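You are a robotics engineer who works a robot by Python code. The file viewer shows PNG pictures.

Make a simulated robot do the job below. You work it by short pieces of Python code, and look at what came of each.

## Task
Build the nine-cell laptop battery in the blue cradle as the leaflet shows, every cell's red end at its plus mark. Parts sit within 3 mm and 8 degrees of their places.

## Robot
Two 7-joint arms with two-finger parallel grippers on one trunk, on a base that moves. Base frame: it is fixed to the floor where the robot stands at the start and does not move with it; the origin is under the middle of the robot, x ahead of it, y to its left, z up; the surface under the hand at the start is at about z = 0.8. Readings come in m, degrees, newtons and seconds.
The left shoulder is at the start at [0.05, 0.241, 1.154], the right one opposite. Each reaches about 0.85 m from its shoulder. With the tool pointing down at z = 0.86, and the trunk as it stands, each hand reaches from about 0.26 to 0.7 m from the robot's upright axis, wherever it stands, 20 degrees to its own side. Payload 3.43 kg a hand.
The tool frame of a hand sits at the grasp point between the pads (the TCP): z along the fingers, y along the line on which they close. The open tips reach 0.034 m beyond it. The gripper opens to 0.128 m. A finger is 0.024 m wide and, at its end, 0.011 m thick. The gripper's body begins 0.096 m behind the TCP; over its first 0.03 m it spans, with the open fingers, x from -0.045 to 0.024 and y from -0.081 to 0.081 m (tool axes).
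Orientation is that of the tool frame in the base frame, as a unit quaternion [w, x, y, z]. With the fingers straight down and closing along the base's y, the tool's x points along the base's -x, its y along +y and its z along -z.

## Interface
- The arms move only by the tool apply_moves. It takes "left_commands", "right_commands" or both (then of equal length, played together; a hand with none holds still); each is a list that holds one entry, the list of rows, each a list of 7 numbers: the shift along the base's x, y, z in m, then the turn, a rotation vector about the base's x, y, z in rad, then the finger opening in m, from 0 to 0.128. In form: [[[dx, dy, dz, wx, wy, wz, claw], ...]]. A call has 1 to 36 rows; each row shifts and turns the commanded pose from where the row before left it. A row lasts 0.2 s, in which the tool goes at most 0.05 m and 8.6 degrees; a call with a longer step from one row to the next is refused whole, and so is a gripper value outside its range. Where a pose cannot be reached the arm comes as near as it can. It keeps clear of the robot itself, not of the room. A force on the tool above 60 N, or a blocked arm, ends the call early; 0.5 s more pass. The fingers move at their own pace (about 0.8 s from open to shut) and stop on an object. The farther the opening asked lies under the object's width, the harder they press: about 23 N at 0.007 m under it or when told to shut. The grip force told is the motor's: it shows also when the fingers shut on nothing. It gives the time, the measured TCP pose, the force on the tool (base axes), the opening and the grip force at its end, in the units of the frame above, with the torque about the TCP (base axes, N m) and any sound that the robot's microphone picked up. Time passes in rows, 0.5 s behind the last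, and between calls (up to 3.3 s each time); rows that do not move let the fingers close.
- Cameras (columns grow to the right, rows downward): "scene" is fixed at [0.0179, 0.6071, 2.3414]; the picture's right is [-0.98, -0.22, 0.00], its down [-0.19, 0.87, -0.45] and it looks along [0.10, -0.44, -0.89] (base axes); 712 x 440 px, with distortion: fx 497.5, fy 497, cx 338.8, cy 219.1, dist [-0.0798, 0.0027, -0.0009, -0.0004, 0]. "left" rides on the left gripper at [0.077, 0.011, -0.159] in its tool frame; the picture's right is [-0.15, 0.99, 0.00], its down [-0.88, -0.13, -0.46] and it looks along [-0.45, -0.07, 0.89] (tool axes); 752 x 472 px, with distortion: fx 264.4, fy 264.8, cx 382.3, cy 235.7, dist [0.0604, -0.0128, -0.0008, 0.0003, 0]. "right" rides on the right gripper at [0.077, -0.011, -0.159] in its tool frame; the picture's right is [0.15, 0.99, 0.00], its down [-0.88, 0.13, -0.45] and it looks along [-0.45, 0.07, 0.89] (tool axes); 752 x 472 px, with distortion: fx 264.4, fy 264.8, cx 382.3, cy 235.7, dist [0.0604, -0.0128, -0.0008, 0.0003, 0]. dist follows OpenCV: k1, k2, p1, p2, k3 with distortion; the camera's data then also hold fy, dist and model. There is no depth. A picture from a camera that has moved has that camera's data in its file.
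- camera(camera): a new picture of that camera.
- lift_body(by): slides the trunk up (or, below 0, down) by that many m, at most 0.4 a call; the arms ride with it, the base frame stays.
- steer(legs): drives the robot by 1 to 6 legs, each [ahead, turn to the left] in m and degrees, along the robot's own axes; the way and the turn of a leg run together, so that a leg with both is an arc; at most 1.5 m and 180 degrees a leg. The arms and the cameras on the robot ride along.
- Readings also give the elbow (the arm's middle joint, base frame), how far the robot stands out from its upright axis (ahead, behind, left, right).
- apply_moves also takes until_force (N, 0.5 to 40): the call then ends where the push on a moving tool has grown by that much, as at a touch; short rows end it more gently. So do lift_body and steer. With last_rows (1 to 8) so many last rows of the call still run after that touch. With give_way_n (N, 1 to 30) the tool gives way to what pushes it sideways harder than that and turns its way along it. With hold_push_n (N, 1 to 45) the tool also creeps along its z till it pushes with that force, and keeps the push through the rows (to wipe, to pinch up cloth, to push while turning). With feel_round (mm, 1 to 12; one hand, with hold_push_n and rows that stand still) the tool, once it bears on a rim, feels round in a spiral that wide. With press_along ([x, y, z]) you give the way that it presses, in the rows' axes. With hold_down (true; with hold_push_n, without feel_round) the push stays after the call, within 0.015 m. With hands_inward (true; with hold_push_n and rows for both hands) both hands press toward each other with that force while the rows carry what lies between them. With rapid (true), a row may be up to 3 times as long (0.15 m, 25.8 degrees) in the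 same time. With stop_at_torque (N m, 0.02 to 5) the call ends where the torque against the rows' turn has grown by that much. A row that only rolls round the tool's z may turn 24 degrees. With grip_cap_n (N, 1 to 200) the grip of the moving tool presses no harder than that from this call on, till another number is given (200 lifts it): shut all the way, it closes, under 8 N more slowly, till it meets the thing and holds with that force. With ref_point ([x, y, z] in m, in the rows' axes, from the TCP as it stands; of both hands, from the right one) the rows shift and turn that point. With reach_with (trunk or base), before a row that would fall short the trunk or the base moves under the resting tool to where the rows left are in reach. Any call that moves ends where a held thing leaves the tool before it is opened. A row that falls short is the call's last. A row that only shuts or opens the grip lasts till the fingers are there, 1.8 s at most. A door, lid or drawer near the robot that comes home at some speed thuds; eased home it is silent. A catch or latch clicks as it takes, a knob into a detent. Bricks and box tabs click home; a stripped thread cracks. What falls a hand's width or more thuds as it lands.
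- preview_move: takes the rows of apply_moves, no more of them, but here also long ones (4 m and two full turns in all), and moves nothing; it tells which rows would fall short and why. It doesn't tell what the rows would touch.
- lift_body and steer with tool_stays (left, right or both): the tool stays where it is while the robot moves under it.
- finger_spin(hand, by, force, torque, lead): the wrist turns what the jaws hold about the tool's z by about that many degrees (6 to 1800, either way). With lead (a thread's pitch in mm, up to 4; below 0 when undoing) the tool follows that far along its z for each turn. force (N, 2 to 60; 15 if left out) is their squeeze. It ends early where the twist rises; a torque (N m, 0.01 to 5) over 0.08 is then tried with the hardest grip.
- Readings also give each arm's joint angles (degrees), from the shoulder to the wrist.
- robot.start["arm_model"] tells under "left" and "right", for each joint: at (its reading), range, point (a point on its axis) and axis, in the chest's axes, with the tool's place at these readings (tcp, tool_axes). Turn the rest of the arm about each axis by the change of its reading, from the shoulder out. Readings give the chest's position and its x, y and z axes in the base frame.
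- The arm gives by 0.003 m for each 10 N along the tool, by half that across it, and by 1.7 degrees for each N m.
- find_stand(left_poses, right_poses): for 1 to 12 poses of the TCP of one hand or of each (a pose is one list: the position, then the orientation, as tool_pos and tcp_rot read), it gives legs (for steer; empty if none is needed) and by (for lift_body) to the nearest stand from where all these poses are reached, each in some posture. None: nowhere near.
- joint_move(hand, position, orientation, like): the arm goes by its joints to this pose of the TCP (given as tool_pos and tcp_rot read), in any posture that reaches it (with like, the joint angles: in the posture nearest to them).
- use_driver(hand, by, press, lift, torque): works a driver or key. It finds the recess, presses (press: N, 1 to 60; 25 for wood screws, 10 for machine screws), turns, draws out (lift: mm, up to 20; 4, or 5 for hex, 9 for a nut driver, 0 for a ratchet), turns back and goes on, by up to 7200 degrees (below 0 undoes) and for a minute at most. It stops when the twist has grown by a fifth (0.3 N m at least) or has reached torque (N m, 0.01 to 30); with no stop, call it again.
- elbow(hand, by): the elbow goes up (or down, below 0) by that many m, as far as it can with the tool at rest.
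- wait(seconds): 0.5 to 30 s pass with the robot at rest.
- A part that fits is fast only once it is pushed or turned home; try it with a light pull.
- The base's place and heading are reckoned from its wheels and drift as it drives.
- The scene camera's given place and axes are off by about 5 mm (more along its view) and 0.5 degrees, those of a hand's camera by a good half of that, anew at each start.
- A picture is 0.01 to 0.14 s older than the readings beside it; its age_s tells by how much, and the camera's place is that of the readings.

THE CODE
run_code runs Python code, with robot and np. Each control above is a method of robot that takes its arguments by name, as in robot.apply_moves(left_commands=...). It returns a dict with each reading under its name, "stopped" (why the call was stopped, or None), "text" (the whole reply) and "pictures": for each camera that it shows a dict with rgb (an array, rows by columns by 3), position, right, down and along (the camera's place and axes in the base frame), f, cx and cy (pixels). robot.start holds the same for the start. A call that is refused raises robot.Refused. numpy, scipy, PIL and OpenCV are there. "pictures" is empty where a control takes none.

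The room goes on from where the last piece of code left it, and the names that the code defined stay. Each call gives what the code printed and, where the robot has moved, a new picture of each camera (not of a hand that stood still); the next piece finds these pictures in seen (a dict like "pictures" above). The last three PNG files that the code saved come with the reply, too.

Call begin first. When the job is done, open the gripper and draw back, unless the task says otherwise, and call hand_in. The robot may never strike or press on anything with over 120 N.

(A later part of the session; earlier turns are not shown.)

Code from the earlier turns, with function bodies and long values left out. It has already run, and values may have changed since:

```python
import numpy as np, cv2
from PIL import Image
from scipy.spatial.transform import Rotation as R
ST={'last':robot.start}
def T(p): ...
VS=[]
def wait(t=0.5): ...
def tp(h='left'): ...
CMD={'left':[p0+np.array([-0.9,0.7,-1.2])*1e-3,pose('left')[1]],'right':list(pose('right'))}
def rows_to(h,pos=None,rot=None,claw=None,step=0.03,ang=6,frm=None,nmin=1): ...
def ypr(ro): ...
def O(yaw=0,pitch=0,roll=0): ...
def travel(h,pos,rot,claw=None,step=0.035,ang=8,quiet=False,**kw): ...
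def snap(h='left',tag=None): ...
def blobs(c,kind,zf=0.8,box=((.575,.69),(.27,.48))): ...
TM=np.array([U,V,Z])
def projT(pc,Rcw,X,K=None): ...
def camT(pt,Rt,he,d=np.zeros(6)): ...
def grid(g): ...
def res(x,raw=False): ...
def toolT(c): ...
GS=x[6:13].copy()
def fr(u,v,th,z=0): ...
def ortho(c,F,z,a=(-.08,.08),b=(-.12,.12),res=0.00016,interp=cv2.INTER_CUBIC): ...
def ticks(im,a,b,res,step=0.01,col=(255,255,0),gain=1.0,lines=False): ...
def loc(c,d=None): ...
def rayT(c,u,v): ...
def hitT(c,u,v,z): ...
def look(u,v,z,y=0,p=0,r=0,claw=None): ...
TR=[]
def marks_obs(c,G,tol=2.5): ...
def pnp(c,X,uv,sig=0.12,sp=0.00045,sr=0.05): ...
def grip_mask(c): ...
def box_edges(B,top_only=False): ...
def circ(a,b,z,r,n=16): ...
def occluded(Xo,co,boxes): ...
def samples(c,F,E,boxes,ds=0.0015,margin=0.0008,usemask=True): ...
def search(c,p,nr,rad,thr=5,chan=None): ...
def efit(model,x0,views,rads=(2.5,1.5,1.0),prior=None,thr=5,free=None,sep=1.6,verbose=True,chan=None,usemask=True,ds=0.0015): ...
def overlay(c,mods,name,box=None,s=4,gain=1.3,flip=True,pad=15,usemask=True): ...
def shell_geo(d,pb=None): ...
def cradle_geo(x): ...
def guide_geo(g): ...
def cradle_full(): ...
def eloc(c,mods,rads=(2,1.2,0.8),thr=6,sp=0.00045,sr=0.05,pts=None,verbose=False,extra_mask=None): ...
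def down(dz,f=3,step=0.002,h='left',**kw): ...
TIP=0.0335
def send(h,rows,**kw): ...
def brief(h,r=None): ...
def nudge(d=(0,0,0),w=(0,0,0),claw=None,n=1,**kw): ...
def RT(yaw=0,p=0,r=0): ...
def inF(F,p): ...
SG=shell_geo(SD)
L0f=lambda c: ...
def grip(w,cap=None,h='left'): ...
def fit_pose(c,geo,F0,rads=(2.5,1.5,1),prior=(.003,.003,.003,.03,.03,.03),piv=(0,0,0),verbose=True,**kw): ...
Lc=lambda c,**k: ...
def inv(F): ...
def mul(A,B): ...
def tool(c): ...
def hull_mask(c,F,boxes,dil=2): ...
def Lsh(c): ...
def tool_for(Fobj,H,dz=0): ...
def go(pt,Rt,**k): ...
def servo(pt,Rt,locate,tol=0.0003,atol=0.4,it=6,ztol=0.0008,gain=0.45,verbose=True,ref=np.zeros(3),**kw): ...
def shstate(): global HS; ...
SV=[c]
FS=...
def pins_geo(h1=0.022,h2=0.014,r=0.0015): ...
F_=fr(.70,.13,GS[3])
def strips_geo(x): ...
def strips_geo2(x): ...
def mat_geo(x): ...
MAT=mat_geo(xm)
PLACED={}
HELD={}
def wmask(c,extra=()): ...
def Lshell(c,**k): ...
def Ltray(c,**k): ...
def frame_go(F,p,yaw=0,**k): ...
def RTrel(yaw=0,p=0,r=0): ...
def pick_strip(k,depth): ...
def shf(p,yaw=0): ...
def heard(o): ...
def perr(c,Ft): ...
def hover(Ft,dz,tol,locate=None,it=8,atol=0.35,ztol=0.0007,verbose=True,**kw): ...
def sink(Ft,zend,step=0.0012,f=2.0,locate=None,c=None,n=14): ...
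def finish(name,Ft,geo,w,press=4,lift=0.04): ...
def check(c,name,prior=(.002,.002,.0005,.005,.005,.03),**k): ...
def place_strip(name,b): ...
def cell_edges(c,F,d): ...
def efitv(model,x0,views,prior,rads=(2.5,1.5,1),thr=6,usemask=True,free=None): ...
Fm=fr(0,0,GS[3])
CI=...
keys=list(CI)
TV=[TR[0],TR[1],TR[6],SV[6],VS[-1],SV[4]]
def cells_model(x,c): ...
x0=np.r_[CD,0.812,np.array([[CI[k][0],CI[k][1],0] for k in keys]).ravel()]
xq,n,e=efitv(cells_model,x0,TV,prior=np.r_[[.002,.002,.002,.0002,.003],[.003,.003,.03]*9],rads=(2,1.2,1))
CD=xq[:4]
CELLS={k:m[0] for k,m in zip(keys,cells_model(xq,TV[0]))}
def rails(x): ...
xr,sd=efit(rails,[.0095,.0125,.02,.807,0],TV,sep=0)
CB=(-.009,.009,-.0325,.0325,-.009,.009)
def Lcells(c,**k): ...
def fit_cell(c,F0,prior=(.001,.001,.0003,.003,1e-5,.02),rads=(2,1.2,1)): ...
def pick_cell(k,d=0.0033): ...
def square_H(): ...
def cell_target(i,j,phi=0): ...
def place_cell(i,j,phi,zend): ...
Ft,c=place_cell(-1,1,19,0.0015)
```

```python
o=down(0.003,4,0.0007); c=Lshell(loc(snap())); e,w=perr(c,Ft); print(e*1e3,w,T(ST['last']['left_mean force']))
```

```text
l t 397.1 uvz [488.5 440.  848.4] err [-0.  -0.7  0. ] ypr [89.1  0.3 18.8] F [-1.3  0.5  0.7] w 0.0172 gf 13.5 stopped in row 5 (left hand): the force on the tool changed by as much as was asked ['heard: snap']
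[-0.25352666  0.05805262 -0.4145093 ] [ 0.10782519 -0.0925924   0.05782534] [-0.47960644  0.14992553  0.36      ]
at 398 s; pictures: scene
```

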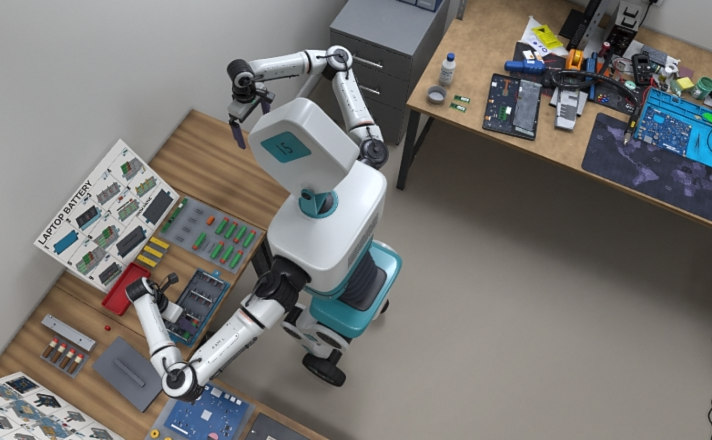

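```python
def release_cell(i,j,w=0.0205):
    o=grip(w); Ft=cell_target(i,j); Ft=(Ft[0]-[0,0,0.0003],Ft[1]); HELD.clear(); PLACED[f'c{i}{j}']=(Ft,[],[CB])
    zt=TM@CMD['left'][1].apply([0,0,-1])
    o=nudge(zt*0.016,n=4,until_force=6); brief('left'); nudge([0,0,0.032],n=2)
    c=Lshell(loc(snap())); 
    F,x,n,e=fit_cell(c,Ft,prior=(.002,.002,.001,.01,1e-5,.02)); print('cell',i,j,'off',(x[:3]*1e3).round(2),np.degrees(x[3:]).round(2),n,round(e,2))
    return c
def seat(Ft,f=4):
    o=down(0.004,f,0.0007); c=Lshell(loc(snap())); e,w=perr(c,Ft); print(' seat',(e*1e3).round(2),w.round(2),T(ST['last']['left_mean force']).round(1)); return bool(heard(o)),e
c=release_cell(-1,1)
c=pick_cell('C')
Ft,c=place_cell(0,1,19,0.0015)
```

```text
l t 399.1 uvz [488.3 440.1 848.1] err [-0.2 -0.6 -0.3] ypr [89.1  0.1 18.7] F [-0.4 -0.8  1.6] w 0.02 gf 0.0  
l t 400.3 uvz [493.9 439.1 863.4] err [ 0.1 -1.5 -0.1] ypr [89.   0.2 18.9] F [-0.   0.1  0.3] w 0.0203 gf 0.0  
cell -1 1 off [0.81 0.32 2.75] [ 3.84  0.   -1.2 ] 79 0.18
 servo 2 [ 0.34 -0.71 -0.76] [-0.05  0.25  0.17] True
l t 407.7 uvz [554.3 166.8 841.3] err [ 1.3 -1.9 -0.7] ypr [89.1 -0.  -0.4] F [-0.4 -0.4 -0.8] w 0.0275 gf 0.0  
 servo 4 [-0.12 -0.28 -0.06] [0.02 0.31 0.15] True
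l t 412.9 uvz [552.5 169.2 841.9] err [-0.1 -0.4 -0.2] ypr [89.1 -0.1 -0.2] F [-0.4 -0.7 -0.3] w 0.0171 gf 14.1  
H at pick [ 0.16 -0.02 30.56] 44 0.1
l t 415.3 uvz [553.9 169.  893. ] err [ 1.2 -0.6 -0.1] ypr [89.1 -0.1 -0.2] F [-0.1  0.2 -0.9] w 0.0171 gf 13.6  
H now [ 0.38  0.09 30.43] axis [-0.9999  0.0115  0.0095] 43 0.18
 servo 2 [ 0.67  0.26 -0.55] [ 0.12  0.2  -0.12] True
 servo 2 [-0.21 -0.08 -0.9 ] [ 0.09  0.21 -0.1 ] True
  sink [ 1.5  -0.3  17.18] [-0.16 -0.17  0.15] F [ 0.2  0.2 -0.3]  
  sink [ 0.59  0.3  14.85] [-0.11 -0.25  0.17] F [-0.  -0.4 -0.7]  
  sink [-0.27 -0.2  12.6 ] [-0.08 -0.21  0.13] F [-0.2 -0.3 -0.6]  
  sink [ 0.63  0.26 11.44] [-0.1  -0.22  0.11] F [ 0.2 -0.1 -0.3]  
  sink [-0.81 -0.38 10.32] [-0.08 -0.23  0.14] F [ 0.2 -0.  -0.7]  
  sink [0.11 0.03 8.07] [-0.06 -0.23  0.12] F [ 0.1 -0.  -0.6]  
  sink [ 0.54 -0.86  6.82] [-0.12 -0.17  0.15] F [ 0.1  0.  -0.9]  
  sink [0.03 0.16 5.59] [-0.22 -0.24  0.15] F [-0.1  0.  -0.5]  
  sink [0.03 0.18 4.54] [-0.13 -0.23  0.14] F [ 0.4 -0.1 -0.7]  
  sink [-0.39 -0.33  2.47] [-0.14 -0.23  0.16] F [-0.1 -0.1 -0.3]  
  sink [-0.96  0.64  1.25] [-0.04 -0.13  0.16] F [-0.2  0.4 -0.4]
at 434 s; pictures: scene, left, a0.png, a1.png
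```

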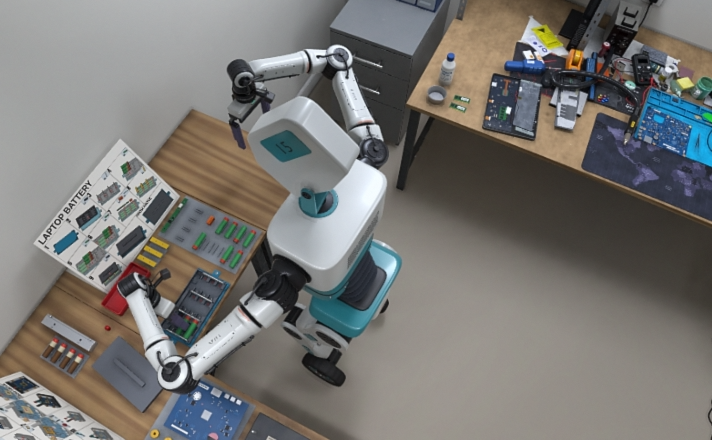

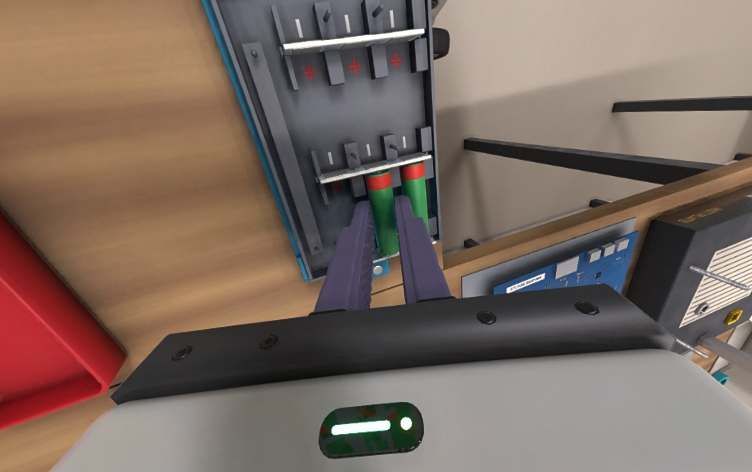

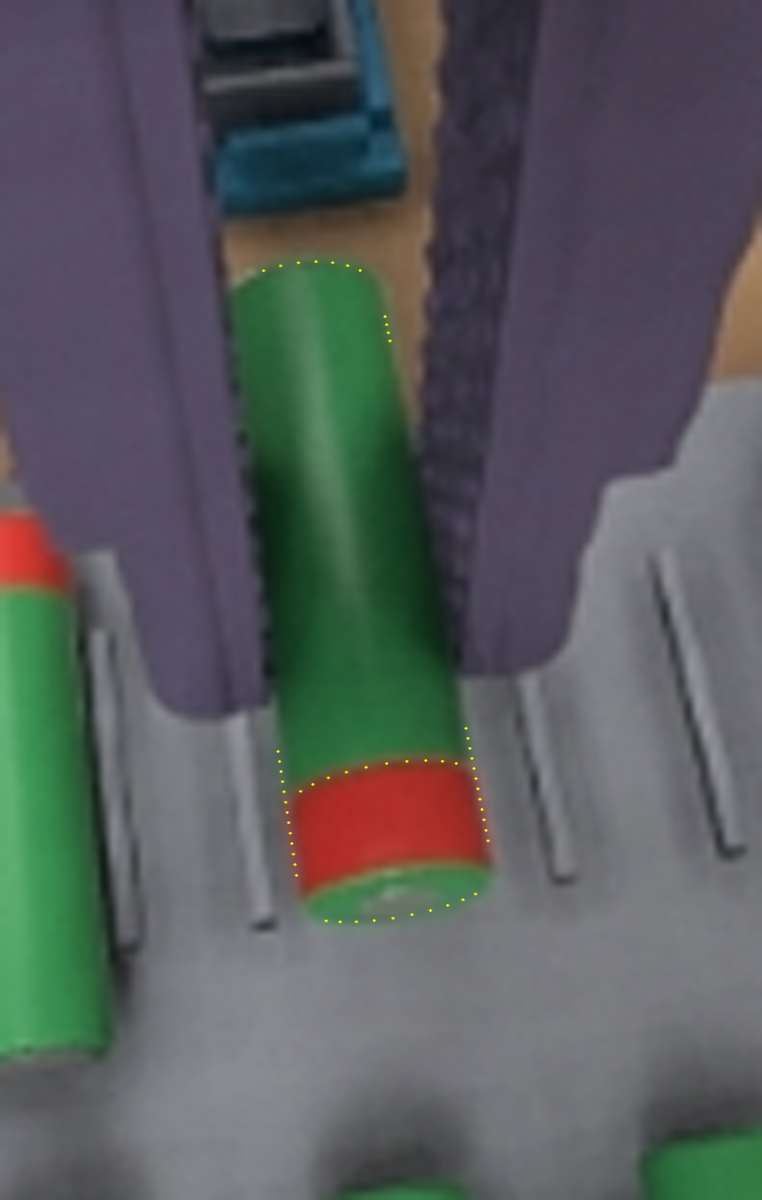

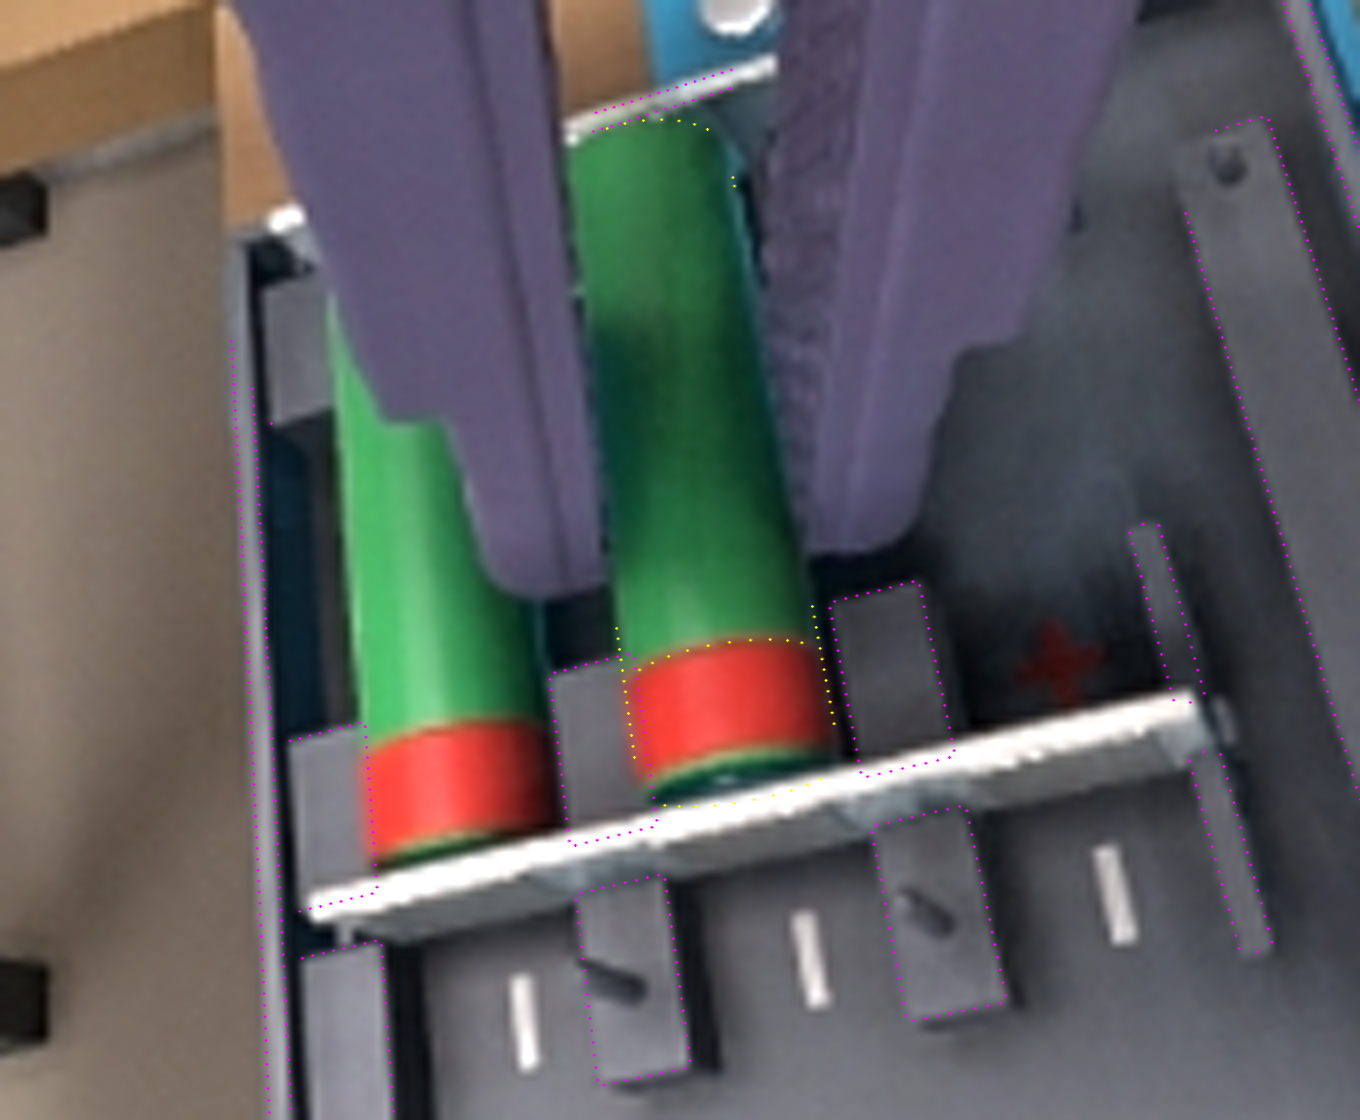

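```python
nudge([0.0005,-0.0002,0])
sn,e=seat(Ft)
if sn:
    c=release_cell(0,1)
    c1=Lshell(look(.55,.43,.875,0)); c2=Lshell(look(.53,.38,.875,20))
    def cell_check(views,i,j):
        Ft=PLACED[f'c{i}{j}'][0]
        def md(x,c):
            F=(Ft[0]+Ft[1]@x[:3],Ft[1]@R.from_rotvec(x[3:]).as_matrix()); return [(F,cell_edges(c,F,CD)[:12])]
        x,n,e=efitv(md,np.zeros(6),views,(.002,.002,.002,.03,1e-5,.02),rads=(2,1.2,1))
        print('cell',i,j,'off',(x[:3]*1e3).round(2),np.degrees(x[3:]).round(2),n,round(e,2))
    for i in(-1,0): cell_check([c,c1,c2],i,1)
    overlay(c1,[(PLACED[k][0],cell_edges(c1,PLACED[k][0],CD),[]) for k in PLACED if k[0]=='c'],'a0.png',s=8,pad=35)
```

```text
l t 435.9 uvz [517.4 440.5 848.5] err [0.1 0.3 1.2] ypr [89.2  0.4 19.1] F [-3.3  1.7 -0.4] w 0.0171 gf 14.0  ['heard: snap']
 seat [-0.23  0.07 -0.49] [-0.05 -0.16  0.15] [-3.2  1.3  0.1]
l t 438.3 uvz [517.9 439.3 848.4] err [ 0.6 -0.9  1.1] ypr [89.2  0.2 18.7] F [-0.3 -0.7  1.6] w 0.0204 gf 0.1  
l t 439.5 uvz [524.3 438.8 862.5] err [ 1.8 -1.2  0.1] ypr [89.2  0.4 18.8] F [-0.8  0.6 -0.1] w 0.0202 gf 0.1  
cell 0 1 off [0.98 0.05 3.52] [ 3.73  0.   -0.59] 81 0.12
l t 443.7 uvz [550.1 429.1 876.3] err [ 0.1 -0.9  1.3] ypr [ 0.  -0.2 -0. ] F [-0.2 -0.3  0. ] w 0.0202 gf 0.0  
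l t 445.3 uvz [530.2 376.6 878.3] err [ 0.2 -3.4  3.3] ypr [19.6 -0.5  0. ] F [ 0.2 -0.6  0.6] w 0.0202 gf 0.0  
cell -1 1 off [0.16 0.32 0.49] [ 1.57  0.   -0.7 ] 207 0.18
cell 0 1 off [0.1  0.37 0.19] [ 1.82  0.   -0.42] 223 0.15
at 446 s; pictures: scene, left, a0.png
```

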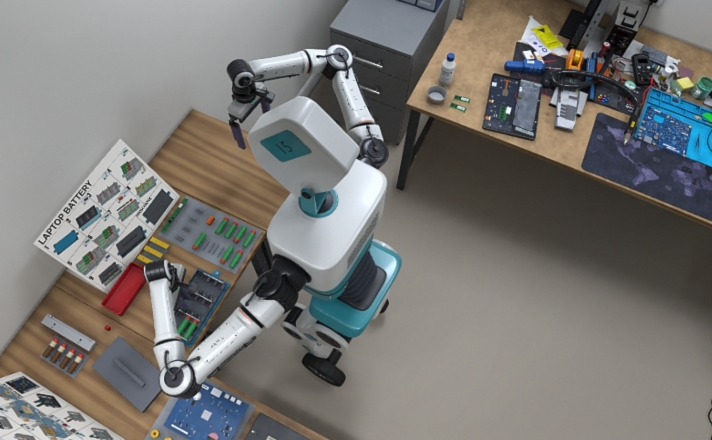

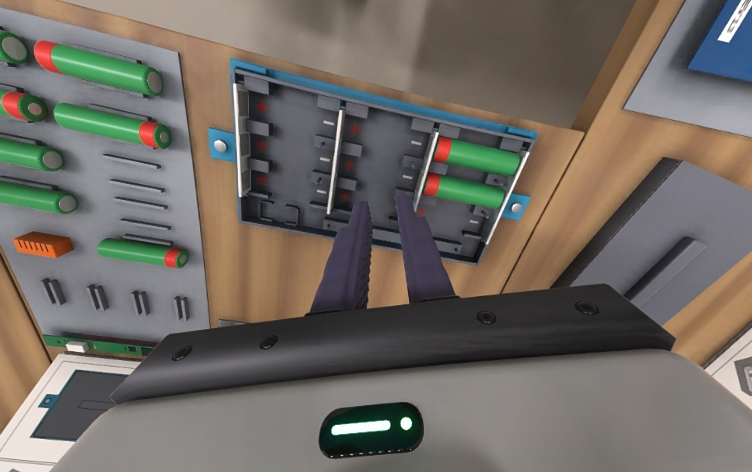

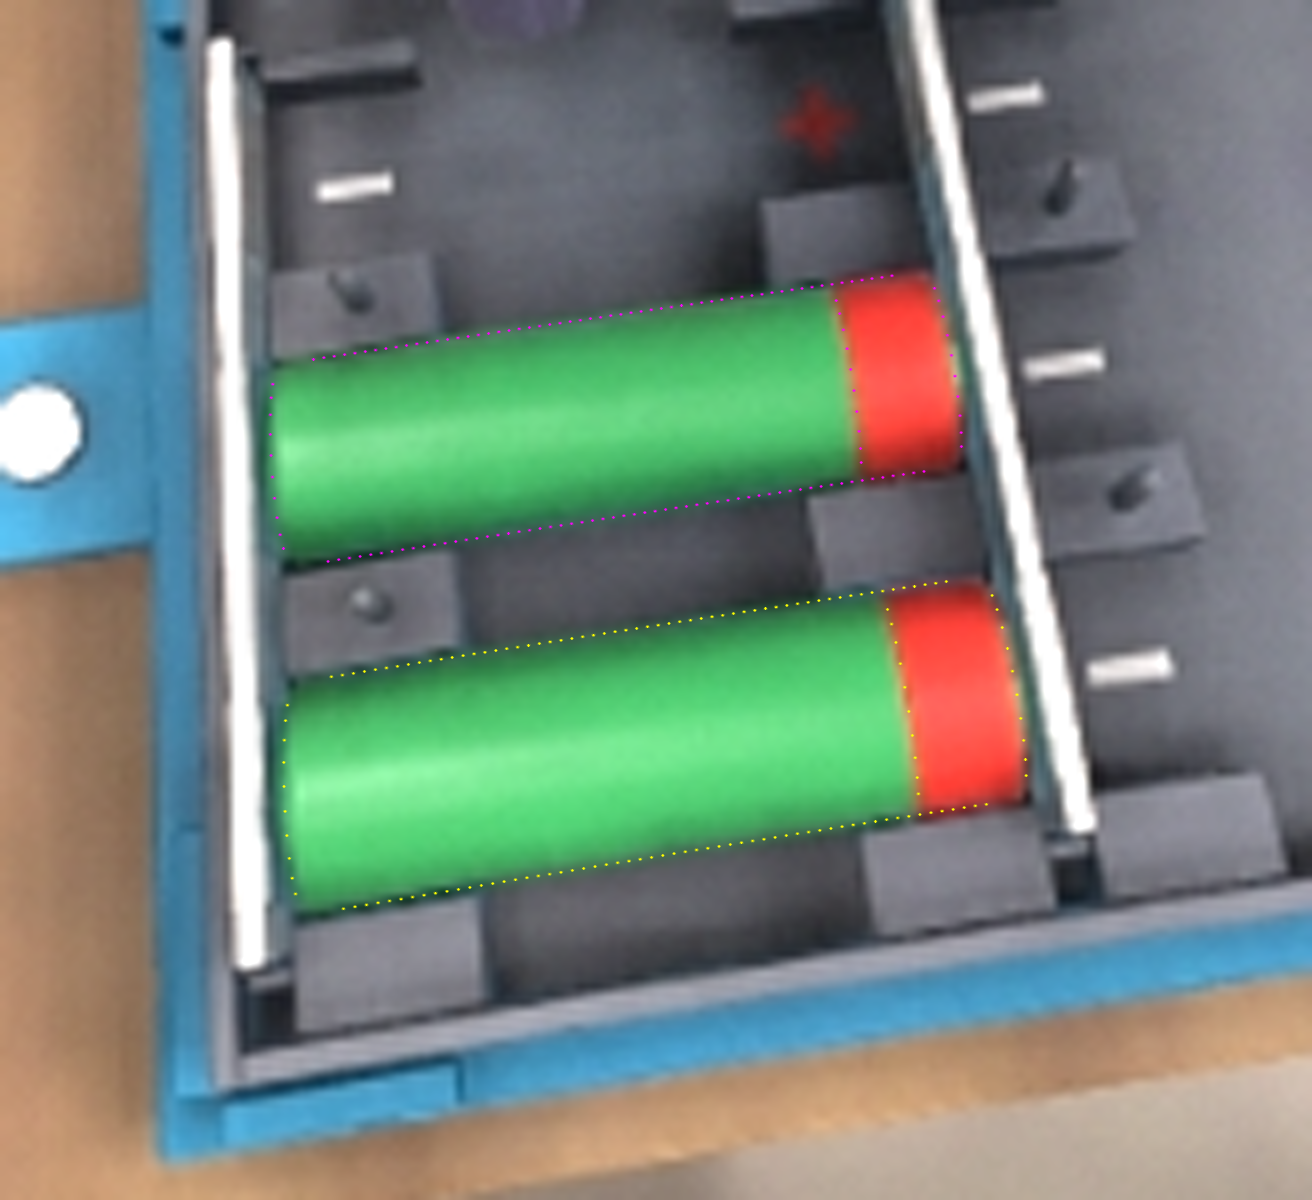

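```python
def release_cell(i,j,w=0.0205):
    o=grip(w); Ft=cell_target(i,j); Ft=(Ft[0]-[0,0,0.0003],Ft[1]); HELD.clear(); PLACED[f'c{i}{j}']=(Ft,[],[CB])
    zt=TM@CMD['left'][1].apply([0,0,-1])
    o=nudge(zt*0.016,n=4,until_force=6); brief('left')
    if o['stopped']: raise RuntimeError('touch on the way out')
    nudge([0,0,0.032],n=2)
    return Lshell(loc(snap()))
def do_cell(k,i,j,phi=19):
    c=pick_cell(k)
    if not 0.0155<ST['last']['left_gripper_width']<0.0185: raise RuntimeError('grip')
    Ft,c=place_cell(i,j,phi,0.0015)
    e,w=perr(c,Ft)
    if e[2]>0.0025: raise RuntimeError('high')
    nudge([-e[0]*0.5,-e[1]*0.5,0])
    sn,e=seat(Ft)
    return Ft,sn,e
Ft,sn,e=do_cell('A',1,1,18)
if sn: c=release_cell(1,1)
```

```text
servo 2 [-0.37  0.38 -0.01] [0.1  0.16 0.3 ] True
l t 452.0 uvz [476.9 168.4 843.3] err [ 0.6 -2.2  1. ] ypr [88.9 -0.2 -0.1] F [-0.4  0.6 -0.7] w 0.027 gf 0.0  
 servo 3 [-0.01 -0.71 -0.45] [0.11 0.11 0.29] True
l t 456.0 uvz [477.2 169.6 842.9] err [ 0.5 -1.8  1.4] ypr [88.9 -0.2 -0. ] F [1.1 0.5 0. ] w 0.017 gf 13.5  
H at pick [ 0.44 -0.09 30.55] 43 0.19
l t 458.5 uvz [475.8 169.4 893.7] err [-0.9 -2.1  1.2] ypr [88.8 -0.3 -0.2] F [0.1 0.  0.3] w 0.017 gf 13.1  
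H now [ 0.57  0.07 30.53] axis [-1.      0.0069 -0.0035] 44 0.19
 servo 2 [ 0.4   0.53 -0.57] [ 0.09  0.15 -0.15] True
 servo 6 [-0.06 -0.03 -0.05] [ 0.08  0.17 -0.13] True
  sink [ 0.87 -0.3  18.06] [ 0.03 -0.11  0.09] F [ 0.2 -0.1 -0.4]  
  sink [ 0.81 -0.34 15.06] [-0.08 -0.13  0.1 ] F [-0.  -0.  -0.3]  
  sink [ 0.66 -0.36 11.7 ] [-0.12 -0.04  0.2 ] F [-0.   0.2 -0.2]  
  sink [ 0.34  0.57 10.82] [-0.04 -0.13  0.11] F [-0.2 -0.2 -0.3]  
  sink [0.27 0.59 9.09] [-0.02 -0.14  0.15] F [ 0.1  0.1 -0.4]  
  sink [-0.12  0.2   7.37] [-0.09 -0.15  0.15] F [ 0.1 -0.3  0. ]  
  sink [-0.09  0.12  6.3 ] [-0.08 -0.17  0.15] F [ 0.2  0.2 -0.5]  
  sink [ 0.26 -0.48  4.61] [-0.01 -0.2   0.07] F [ 0.3  0.  -0.8]  
  sink [ 0.25 -0.49  3.31] [ 0.03 -0.09  0.08] F [ 0.2  0.1 -0.5]  
  sink [ 0.1  -0.54  0.86] [-0.1  -0.06  0.15] F [ 0.   0.1 -0.2]  
l t 481.8 uvz [544.1 439.4 849.4] err [-0.4 -1.8  0. ] ypr [89.3 -0.1 17.9] F [1.3 0.3 0.3] w 0.017 gf 13.7 stopped in row 6 (left hand): the force on the tool changed by as much as was asked 
 seat [ 0.02  0.12 -0.58] [-0.15 -0.19  0.09] [ 1.1  0.2 -0.5]
at 482 s; pictures: scene, left, a0.png, a1.png
```

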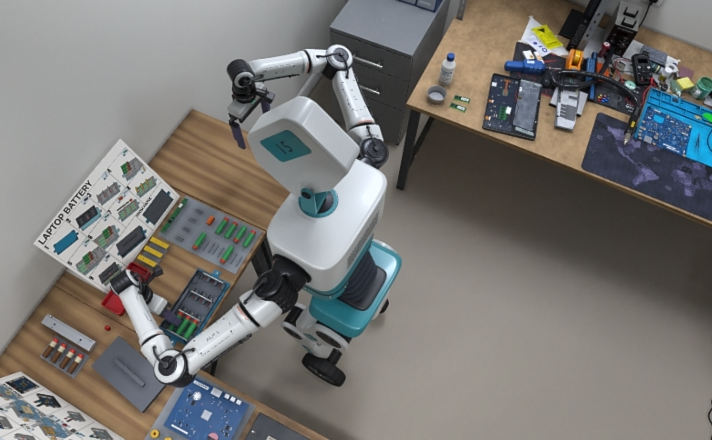

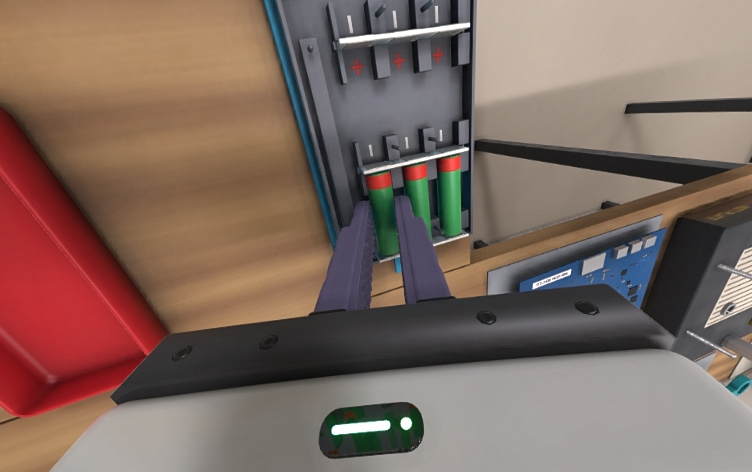

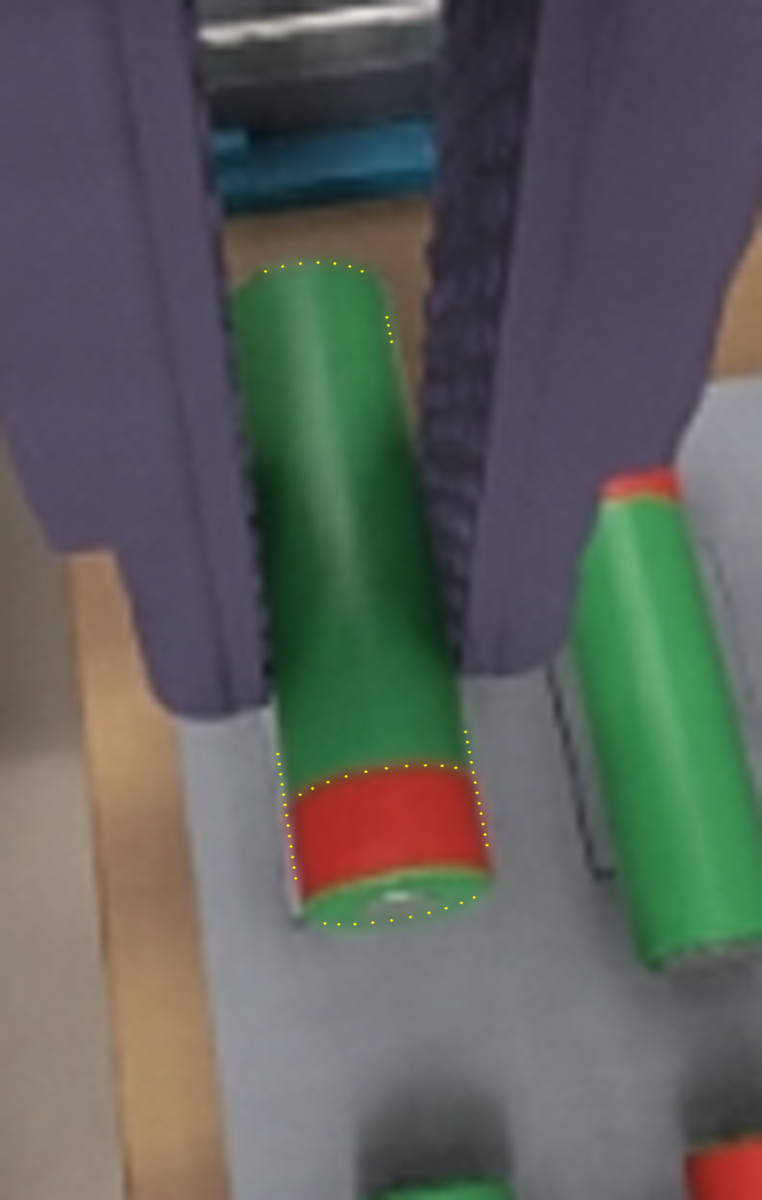

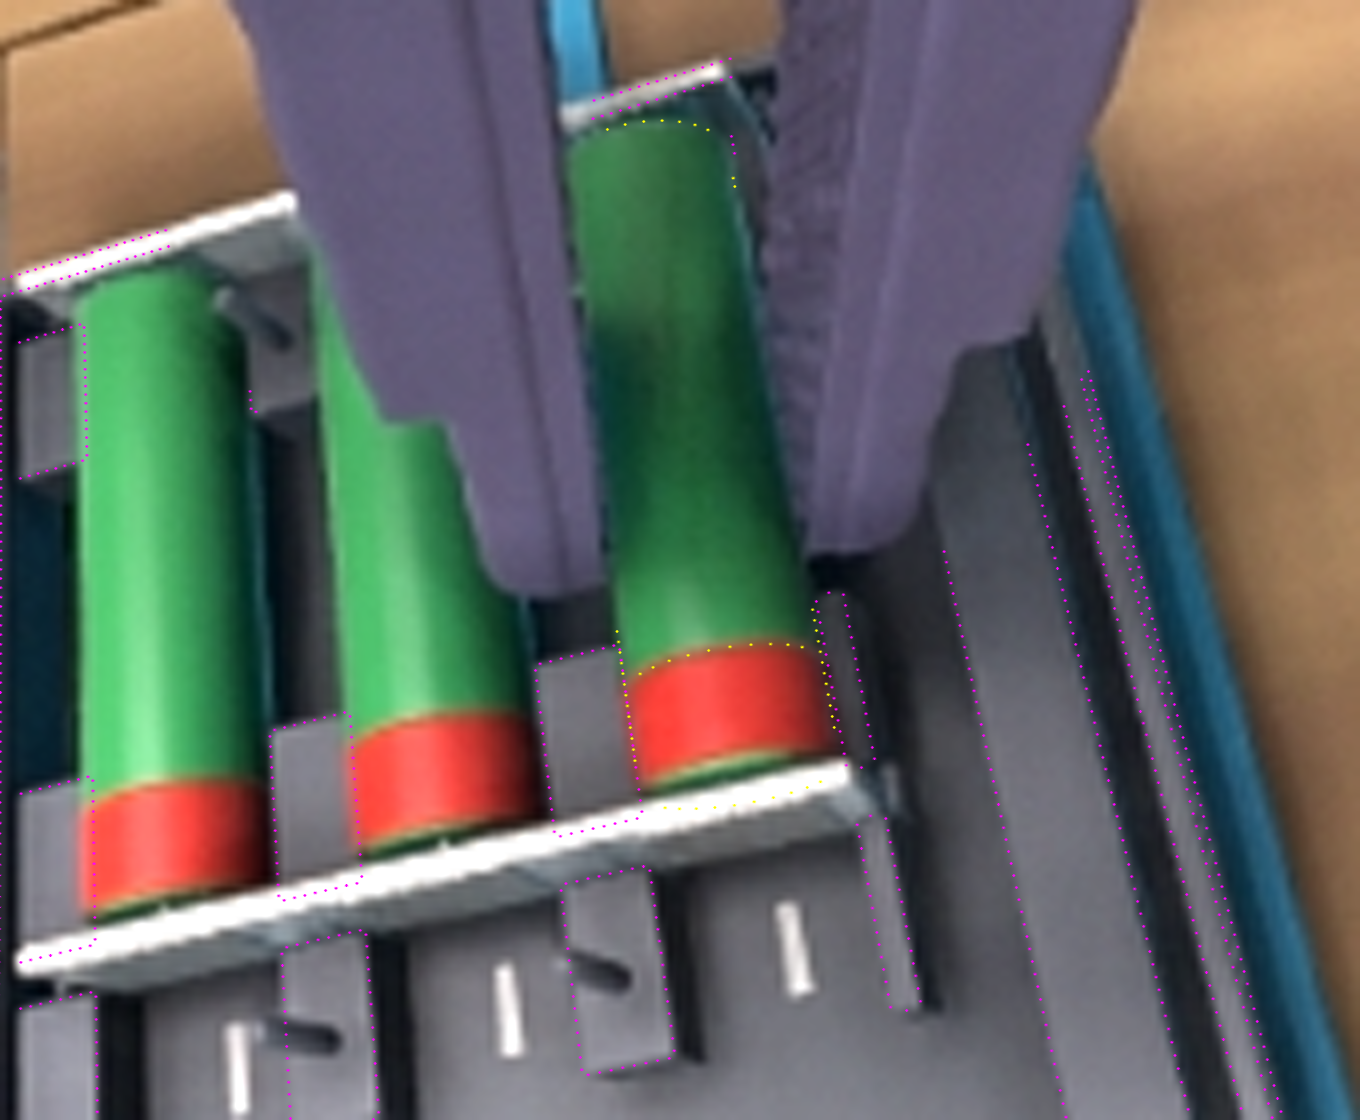

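```python
SND=[]
_send=send
def send(h,rows,**kw):
    o=_send(h,rows,**kw)
    if heard(o): SND.append((o['time'],heard(o))); print('   **',o['time'],heard(o))
    return o
def wait(t=0.5):
    o=robot.wait(seconds=t); ST['last']=o
    if heard(o): SND.append((o['time'],heard(o))); print('   **',o['time'],heard(o))
    return o
o=down(-0.003,2.5,0.0007); c=Lshell(loc(snap())); e,w=perr(c,Ft); print((e*1e3).round(2),T(ST['last']['left_mean force']).round(1))
```

```text
l t 483.6 uvz [544.1 439.6 854.2] err [-0.5 -1.7  1.8] ypr [89.3 -0.1 17.9] F [0.6 0.4 0. ] w 0.017 gf 13.8  
[-0.64 -0.91  3.56] [-0.1 -0.3  0.2]
at 484 s; pictures: scene, left
```

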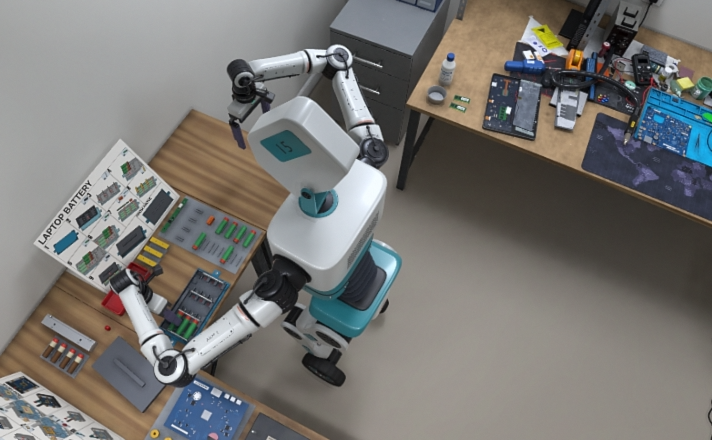

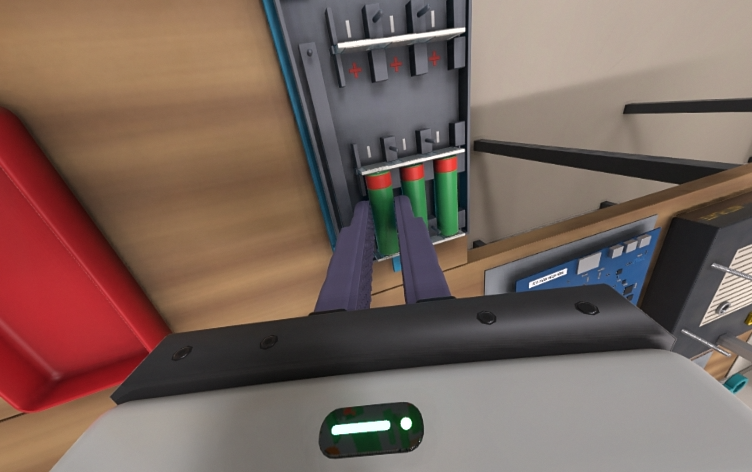

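```python
F2,x,n,e=fit_cell(c,mul(tool(c),HELD['H']),prior=(.0005,.001,.001,.003,1e-5,.003)); print(x[:3]*1e3)
c,ok=sink(Ft,0.001,step=0.0015,c=c)
e,w=perr(c,Ft); nudge([-e[0]*0.5,-e[1]*0.5,0])
o=down(0.005,8,0.0007); print(o['text'].split('\n')[3:6]); c=Lshell(loc(snap())); e,w=perr(c,Ft); print((e*1e3).round(2),T(ST['last']['left_mean force']).round(1))
```

```text
[ 0.03695641 -0.53090814  2.52843228]
  sink [0.52 0.09 1.68] [-0.05 -0.13  0.06] F [-0.1 -0.2 -0.9]  
  sink [-0.17  1.16  1.57] [-0.04 -0.12  0.17] F [-0.   0.6 -0.4]  
  sink [ 0.14  0.18 -0.42] [-0.08 -0.13  0.15] F [-0.5  0.5 -0.9]  
l t 489.7 uvz [544.9 439.  848. ] err [ 0.3 -2.   3.8] ypr [89.4 -0.3 18. ] F [-0.3  0.   7.2] w 0.017 gf 13.3  
['left_wrist_force: [-0.3, 0.1, 7.2]', 'left_moment: [0.04, 0.08, 0.0]', 'left_gripper_width: 0.017']
[ 0.16 -0.87 -0.99] [ 0.  -1.2  7. ]
at 490 s; pictures: scene, left
```

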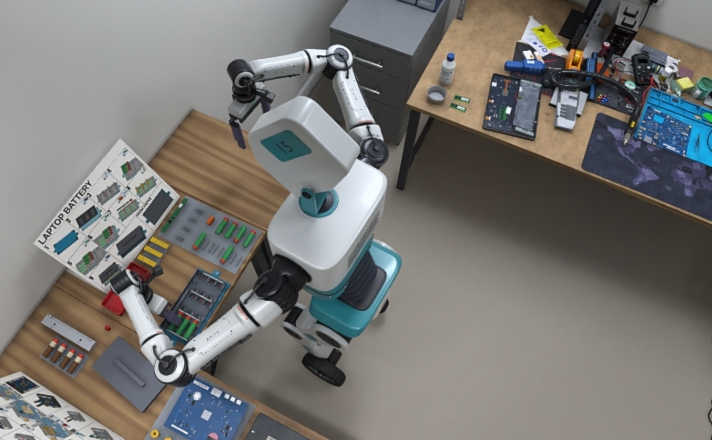

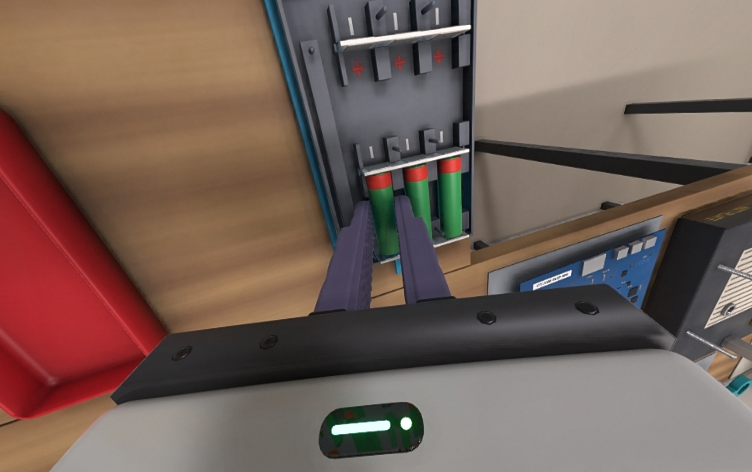

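```python
def fit_held(c):
    F0=mul(tool(c),HELD['H'])
    def md(x,c):
        F=(F0[0]+F0[1]@x[:3],F0[1]@R.from_rotvec(x[3:]).as_matrix()); E=cell_edges(c,F,CD); return [(F,E[:12]+E[22:])]
    x,n,e=efitv(md,np.zeros(6),[c],(.0005,.001,.001,.01,1e-5,.003),rads=(2,1.2,1)); return (x[:3]*1e3).round(2),np.degrees(x[3:]).round(2),n,round(e,2)
for cc in VS[-12:]:
    if 'pt' in cc: print(cc['id'],(perr(cc,Ft)[0]*1e3).round(2),fit_held(cc))
ims=[overlay(cc,[(F_:=mul(tool(cc),HELD['H']),cell_edges(cc,F_,CD),[])],None,s=8,gain=1.3,box=(335,150,425,270)) for cc in (VS[-5],VS[-1])]
Image.fromarray(np.hstack(ims)).save('a0.png')
```

```text
269 [0.27 0.59 9.09] (array([ 0.04, -0.69,  1.3 ]), array([-1.77, -0.  , -0.03]), 34, np.float64(0.11))
270 [-0.12  0.2   7.37] (array([ 0.08, -0.58,  1.27]), array([-1.5 , -0.  , -0.04]), 33, np.float64(0.1))
271 [-0.09  0.12  6.3 ] (array([ 0.11, -0.38,  0.98]), array([-0.96, -0.  , -0.04]), 34, np.float64(0.1))
272 [ 0.26 -0.48  4.61] (array([0.13, 0.05, 0.38]), array([-0.14, -0.  , -0.03]), 33, np.float64(0.09))
273 [ 0.25 -0.49  3.31] (array([0.08, 0.16, 0.81]), array([ 0.8 ,  0.  , -0.02]), 32, np.float64(0.1))
274 [ 0.1  -0.54  0.86] (array([0.23, 0.1 , 0.21]), array([-0.16, -0.  , -0.01]), 30, np.float64(0.13))
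275 [ 0.02  0.12 -0.58] (array([0.26, 0.12, 0.17]), array([-0.2, -0. , -0. ]), 31, np.float64(0.09))
276 [-0.64 -0.91  3.56] (array([ 0.05, -0.37,  2.2 ]), array([ 0.37, -0.  ,  0.03]), 29, np.float64(0.09))
277 [0.52 0.09 1.68] (array([ 0.12, -0.45,  2.54]), array([ 0.43, -0.  ,  0.02]), 26, np.float64(0.11))
278 [-0.17  1.16  1.57] (array([ 0.11,  0.24, -0.05]), array([ 0.17,  0.  , -0.05]), 33, np.float64(0.09))
279 [ 0.14  0.18 -0.42] (array([0.19, 0.17, 0.03]), array([-0.05,  0.  ,  0.02]), 31, np.float64(0.11))
280 [ 0.16 -0.87 -0.99] (array([0.11, 0.22, 0.03]), array([ 0.24, -0.  ,  0.  ]), 32, np.float64(0.11))
at 490 s; pictures: a0.png
```

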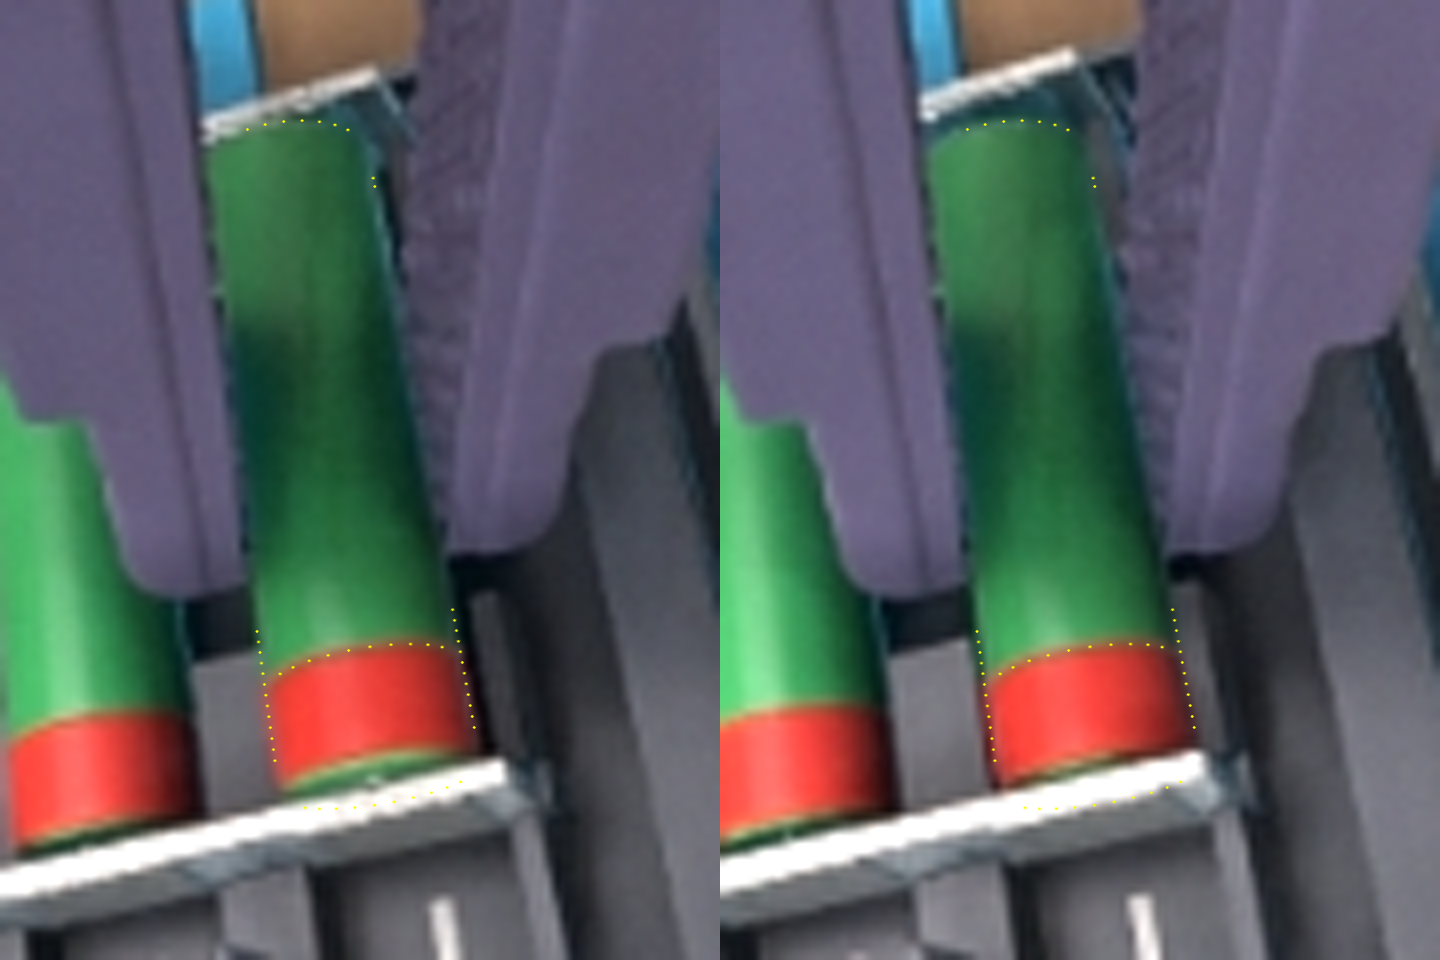

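```python
nudge([0,0.0004,0.0045],n=2)
c=hover(Ft,0.0008,(0.0004,0.0003),ztol=0.0007,verbose=2)
for i in range(7):
    e,w=perr(c,Ft); o=nudge([-e[0]*0.4,-e[1]*0.4,-0.0008]); c=Lshell(loc(snap())); e,w=perr(c,Ft); f=T(ST['last']['left_mean force'])
    print((e*1e3).round(2),f.round(1))
    if heard(o) or f[2]>8: break
```

```text
servo 5 [-0.11  0.23  1.64] [ 0.35 -0.88  0.8 ] [ 0.31 -0.83 -0.34] [ 0.36 -0.93 -0.25] [-0.12 -0.01  0.08] [ 0.02  0.05 -0.12] True
[0.06 0.04 0.68] [-0.1  0.2 -0.6]
[ 0.11  0.02 -0.49] [-0.   1.  -0.4]
[ 0.19 -0.05 -1.02] [0.3 0.2 1.2]
[ 0.26 -0.23 -1.12] [-0.6  1.7  4.5]
[ 0.25 -0.26 -1.11] [-0.6  0.4  4.4]
[ 0.2  -0.36 -1.1 ] [1.1 1.3 6.6]
[ 0.16 -0.41 -1.11] [0.6 1.5 6.8]
at 501 s; pictures: scene
```

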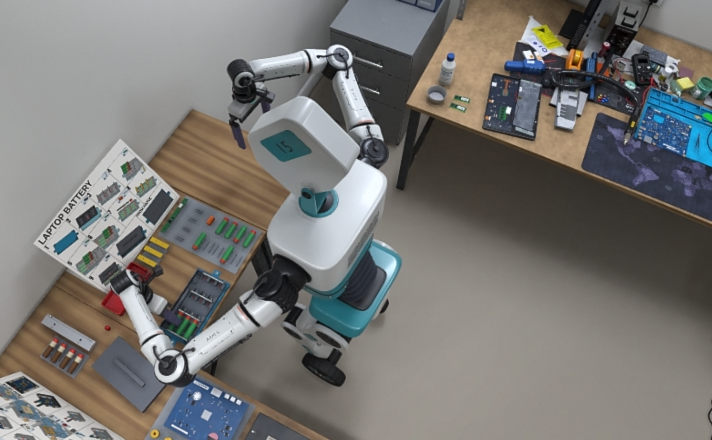

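```python
nudge([0,0,0.004],n=2); c=hover(Ft,0.002,(0.0006,0.0005),ztol=0.002)
nudge([0,0,0.022],n=8,until_force=4); brief('left')
c=hover(Ft,0.0195,(0.0008,0.0004),ztol=0.001)
c,ok=sink(Ft,0.012,step=0.0025,c=c)
c,ok=sink(Ft,0.001,step=0.0015,c=c)
for i in range(5):
    if SND: break
    e,w=perr(c,Ft); o=nudge([-e[0]*0.4,-e[1]*0.4,-0.0008]); c=Lshell(loc(snap())); e,w=perr(c,Ft); f=T(ST['last']['left_mean force'])
    print((e*1e3).round(2),f.round(1))
    if heard(o) or f[2]>5: break
```

```text
servo 3 [-0.11 -0.48  1.19] [ 0.04  0.15 -0.16] True
l t 505.9 uvz [544.5 439.7 872.7] err [-0.1 -1.7  0.3] ypr [89.5 -0.2 17.9] F [ 0.3 -0.4 -1. ] w 0.017 gf 13.4  
 servo 3 [ 0.18  0.05 -0.64] [ 0.07  0.11 -0.11] True
  sink [-0.31  0.07 18.37] [-0.03 -0.13  0.11] F [-0.1  0.4 -0.5]  
  sink [ 0.86 -0.26 14.83] [-0.08 -0.15  0.11] F [-0.3  0.1 -0.6]  
  sink [ 0.83 -0.26 12.52] [-0.02 -0.1   0.12] F [-0.2  0.1 -0.6]  
  sink [-0.55  0.33 11.5 ] [-0.07 -0.16  0.14] F [ 0.4  0.  -0.4]  
  sink [ 0.36 -0.19  9.8 ] [-0.05 -0.2   0.13] F [-0.   0.1 -0.5]  
  sink [-0.11  0.86  8.53] [-0.04 -0.09  0.13] F [-0.5  0.  -0.5]  
  sink [-1.08  0.44  7.55] [ 0.02 -0.17  0.15] F [-0.3 -0.2  0.1]  
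  sink [-0.07  0.84  5.82] [ 0.01 -0.17  0.07] F [ 0.   0.1 -0.1]  
  sink [-0.26  0.93  4.38] [-0.04 -0.13  0.16] F [-0.3  0.1 -0.5]  
  sink [ 0.2  -0.09  2.16] [-0.02 -0.06  0.13] F [-0.1  0.  -0.3]  
  sink [-0.84  0.39  0.91] [-0.01 -0.12  0.11] F [-0.  -0.5 -0.1]  
[-0.41 -0.56  0.69] [-0.1  0.  -0.6]
   ** 521.7 ['heard: snap']
[-0.09 -0.44 -0.34] [-0.7  1.6  0.4]
at 522 s; pictures: scene
```

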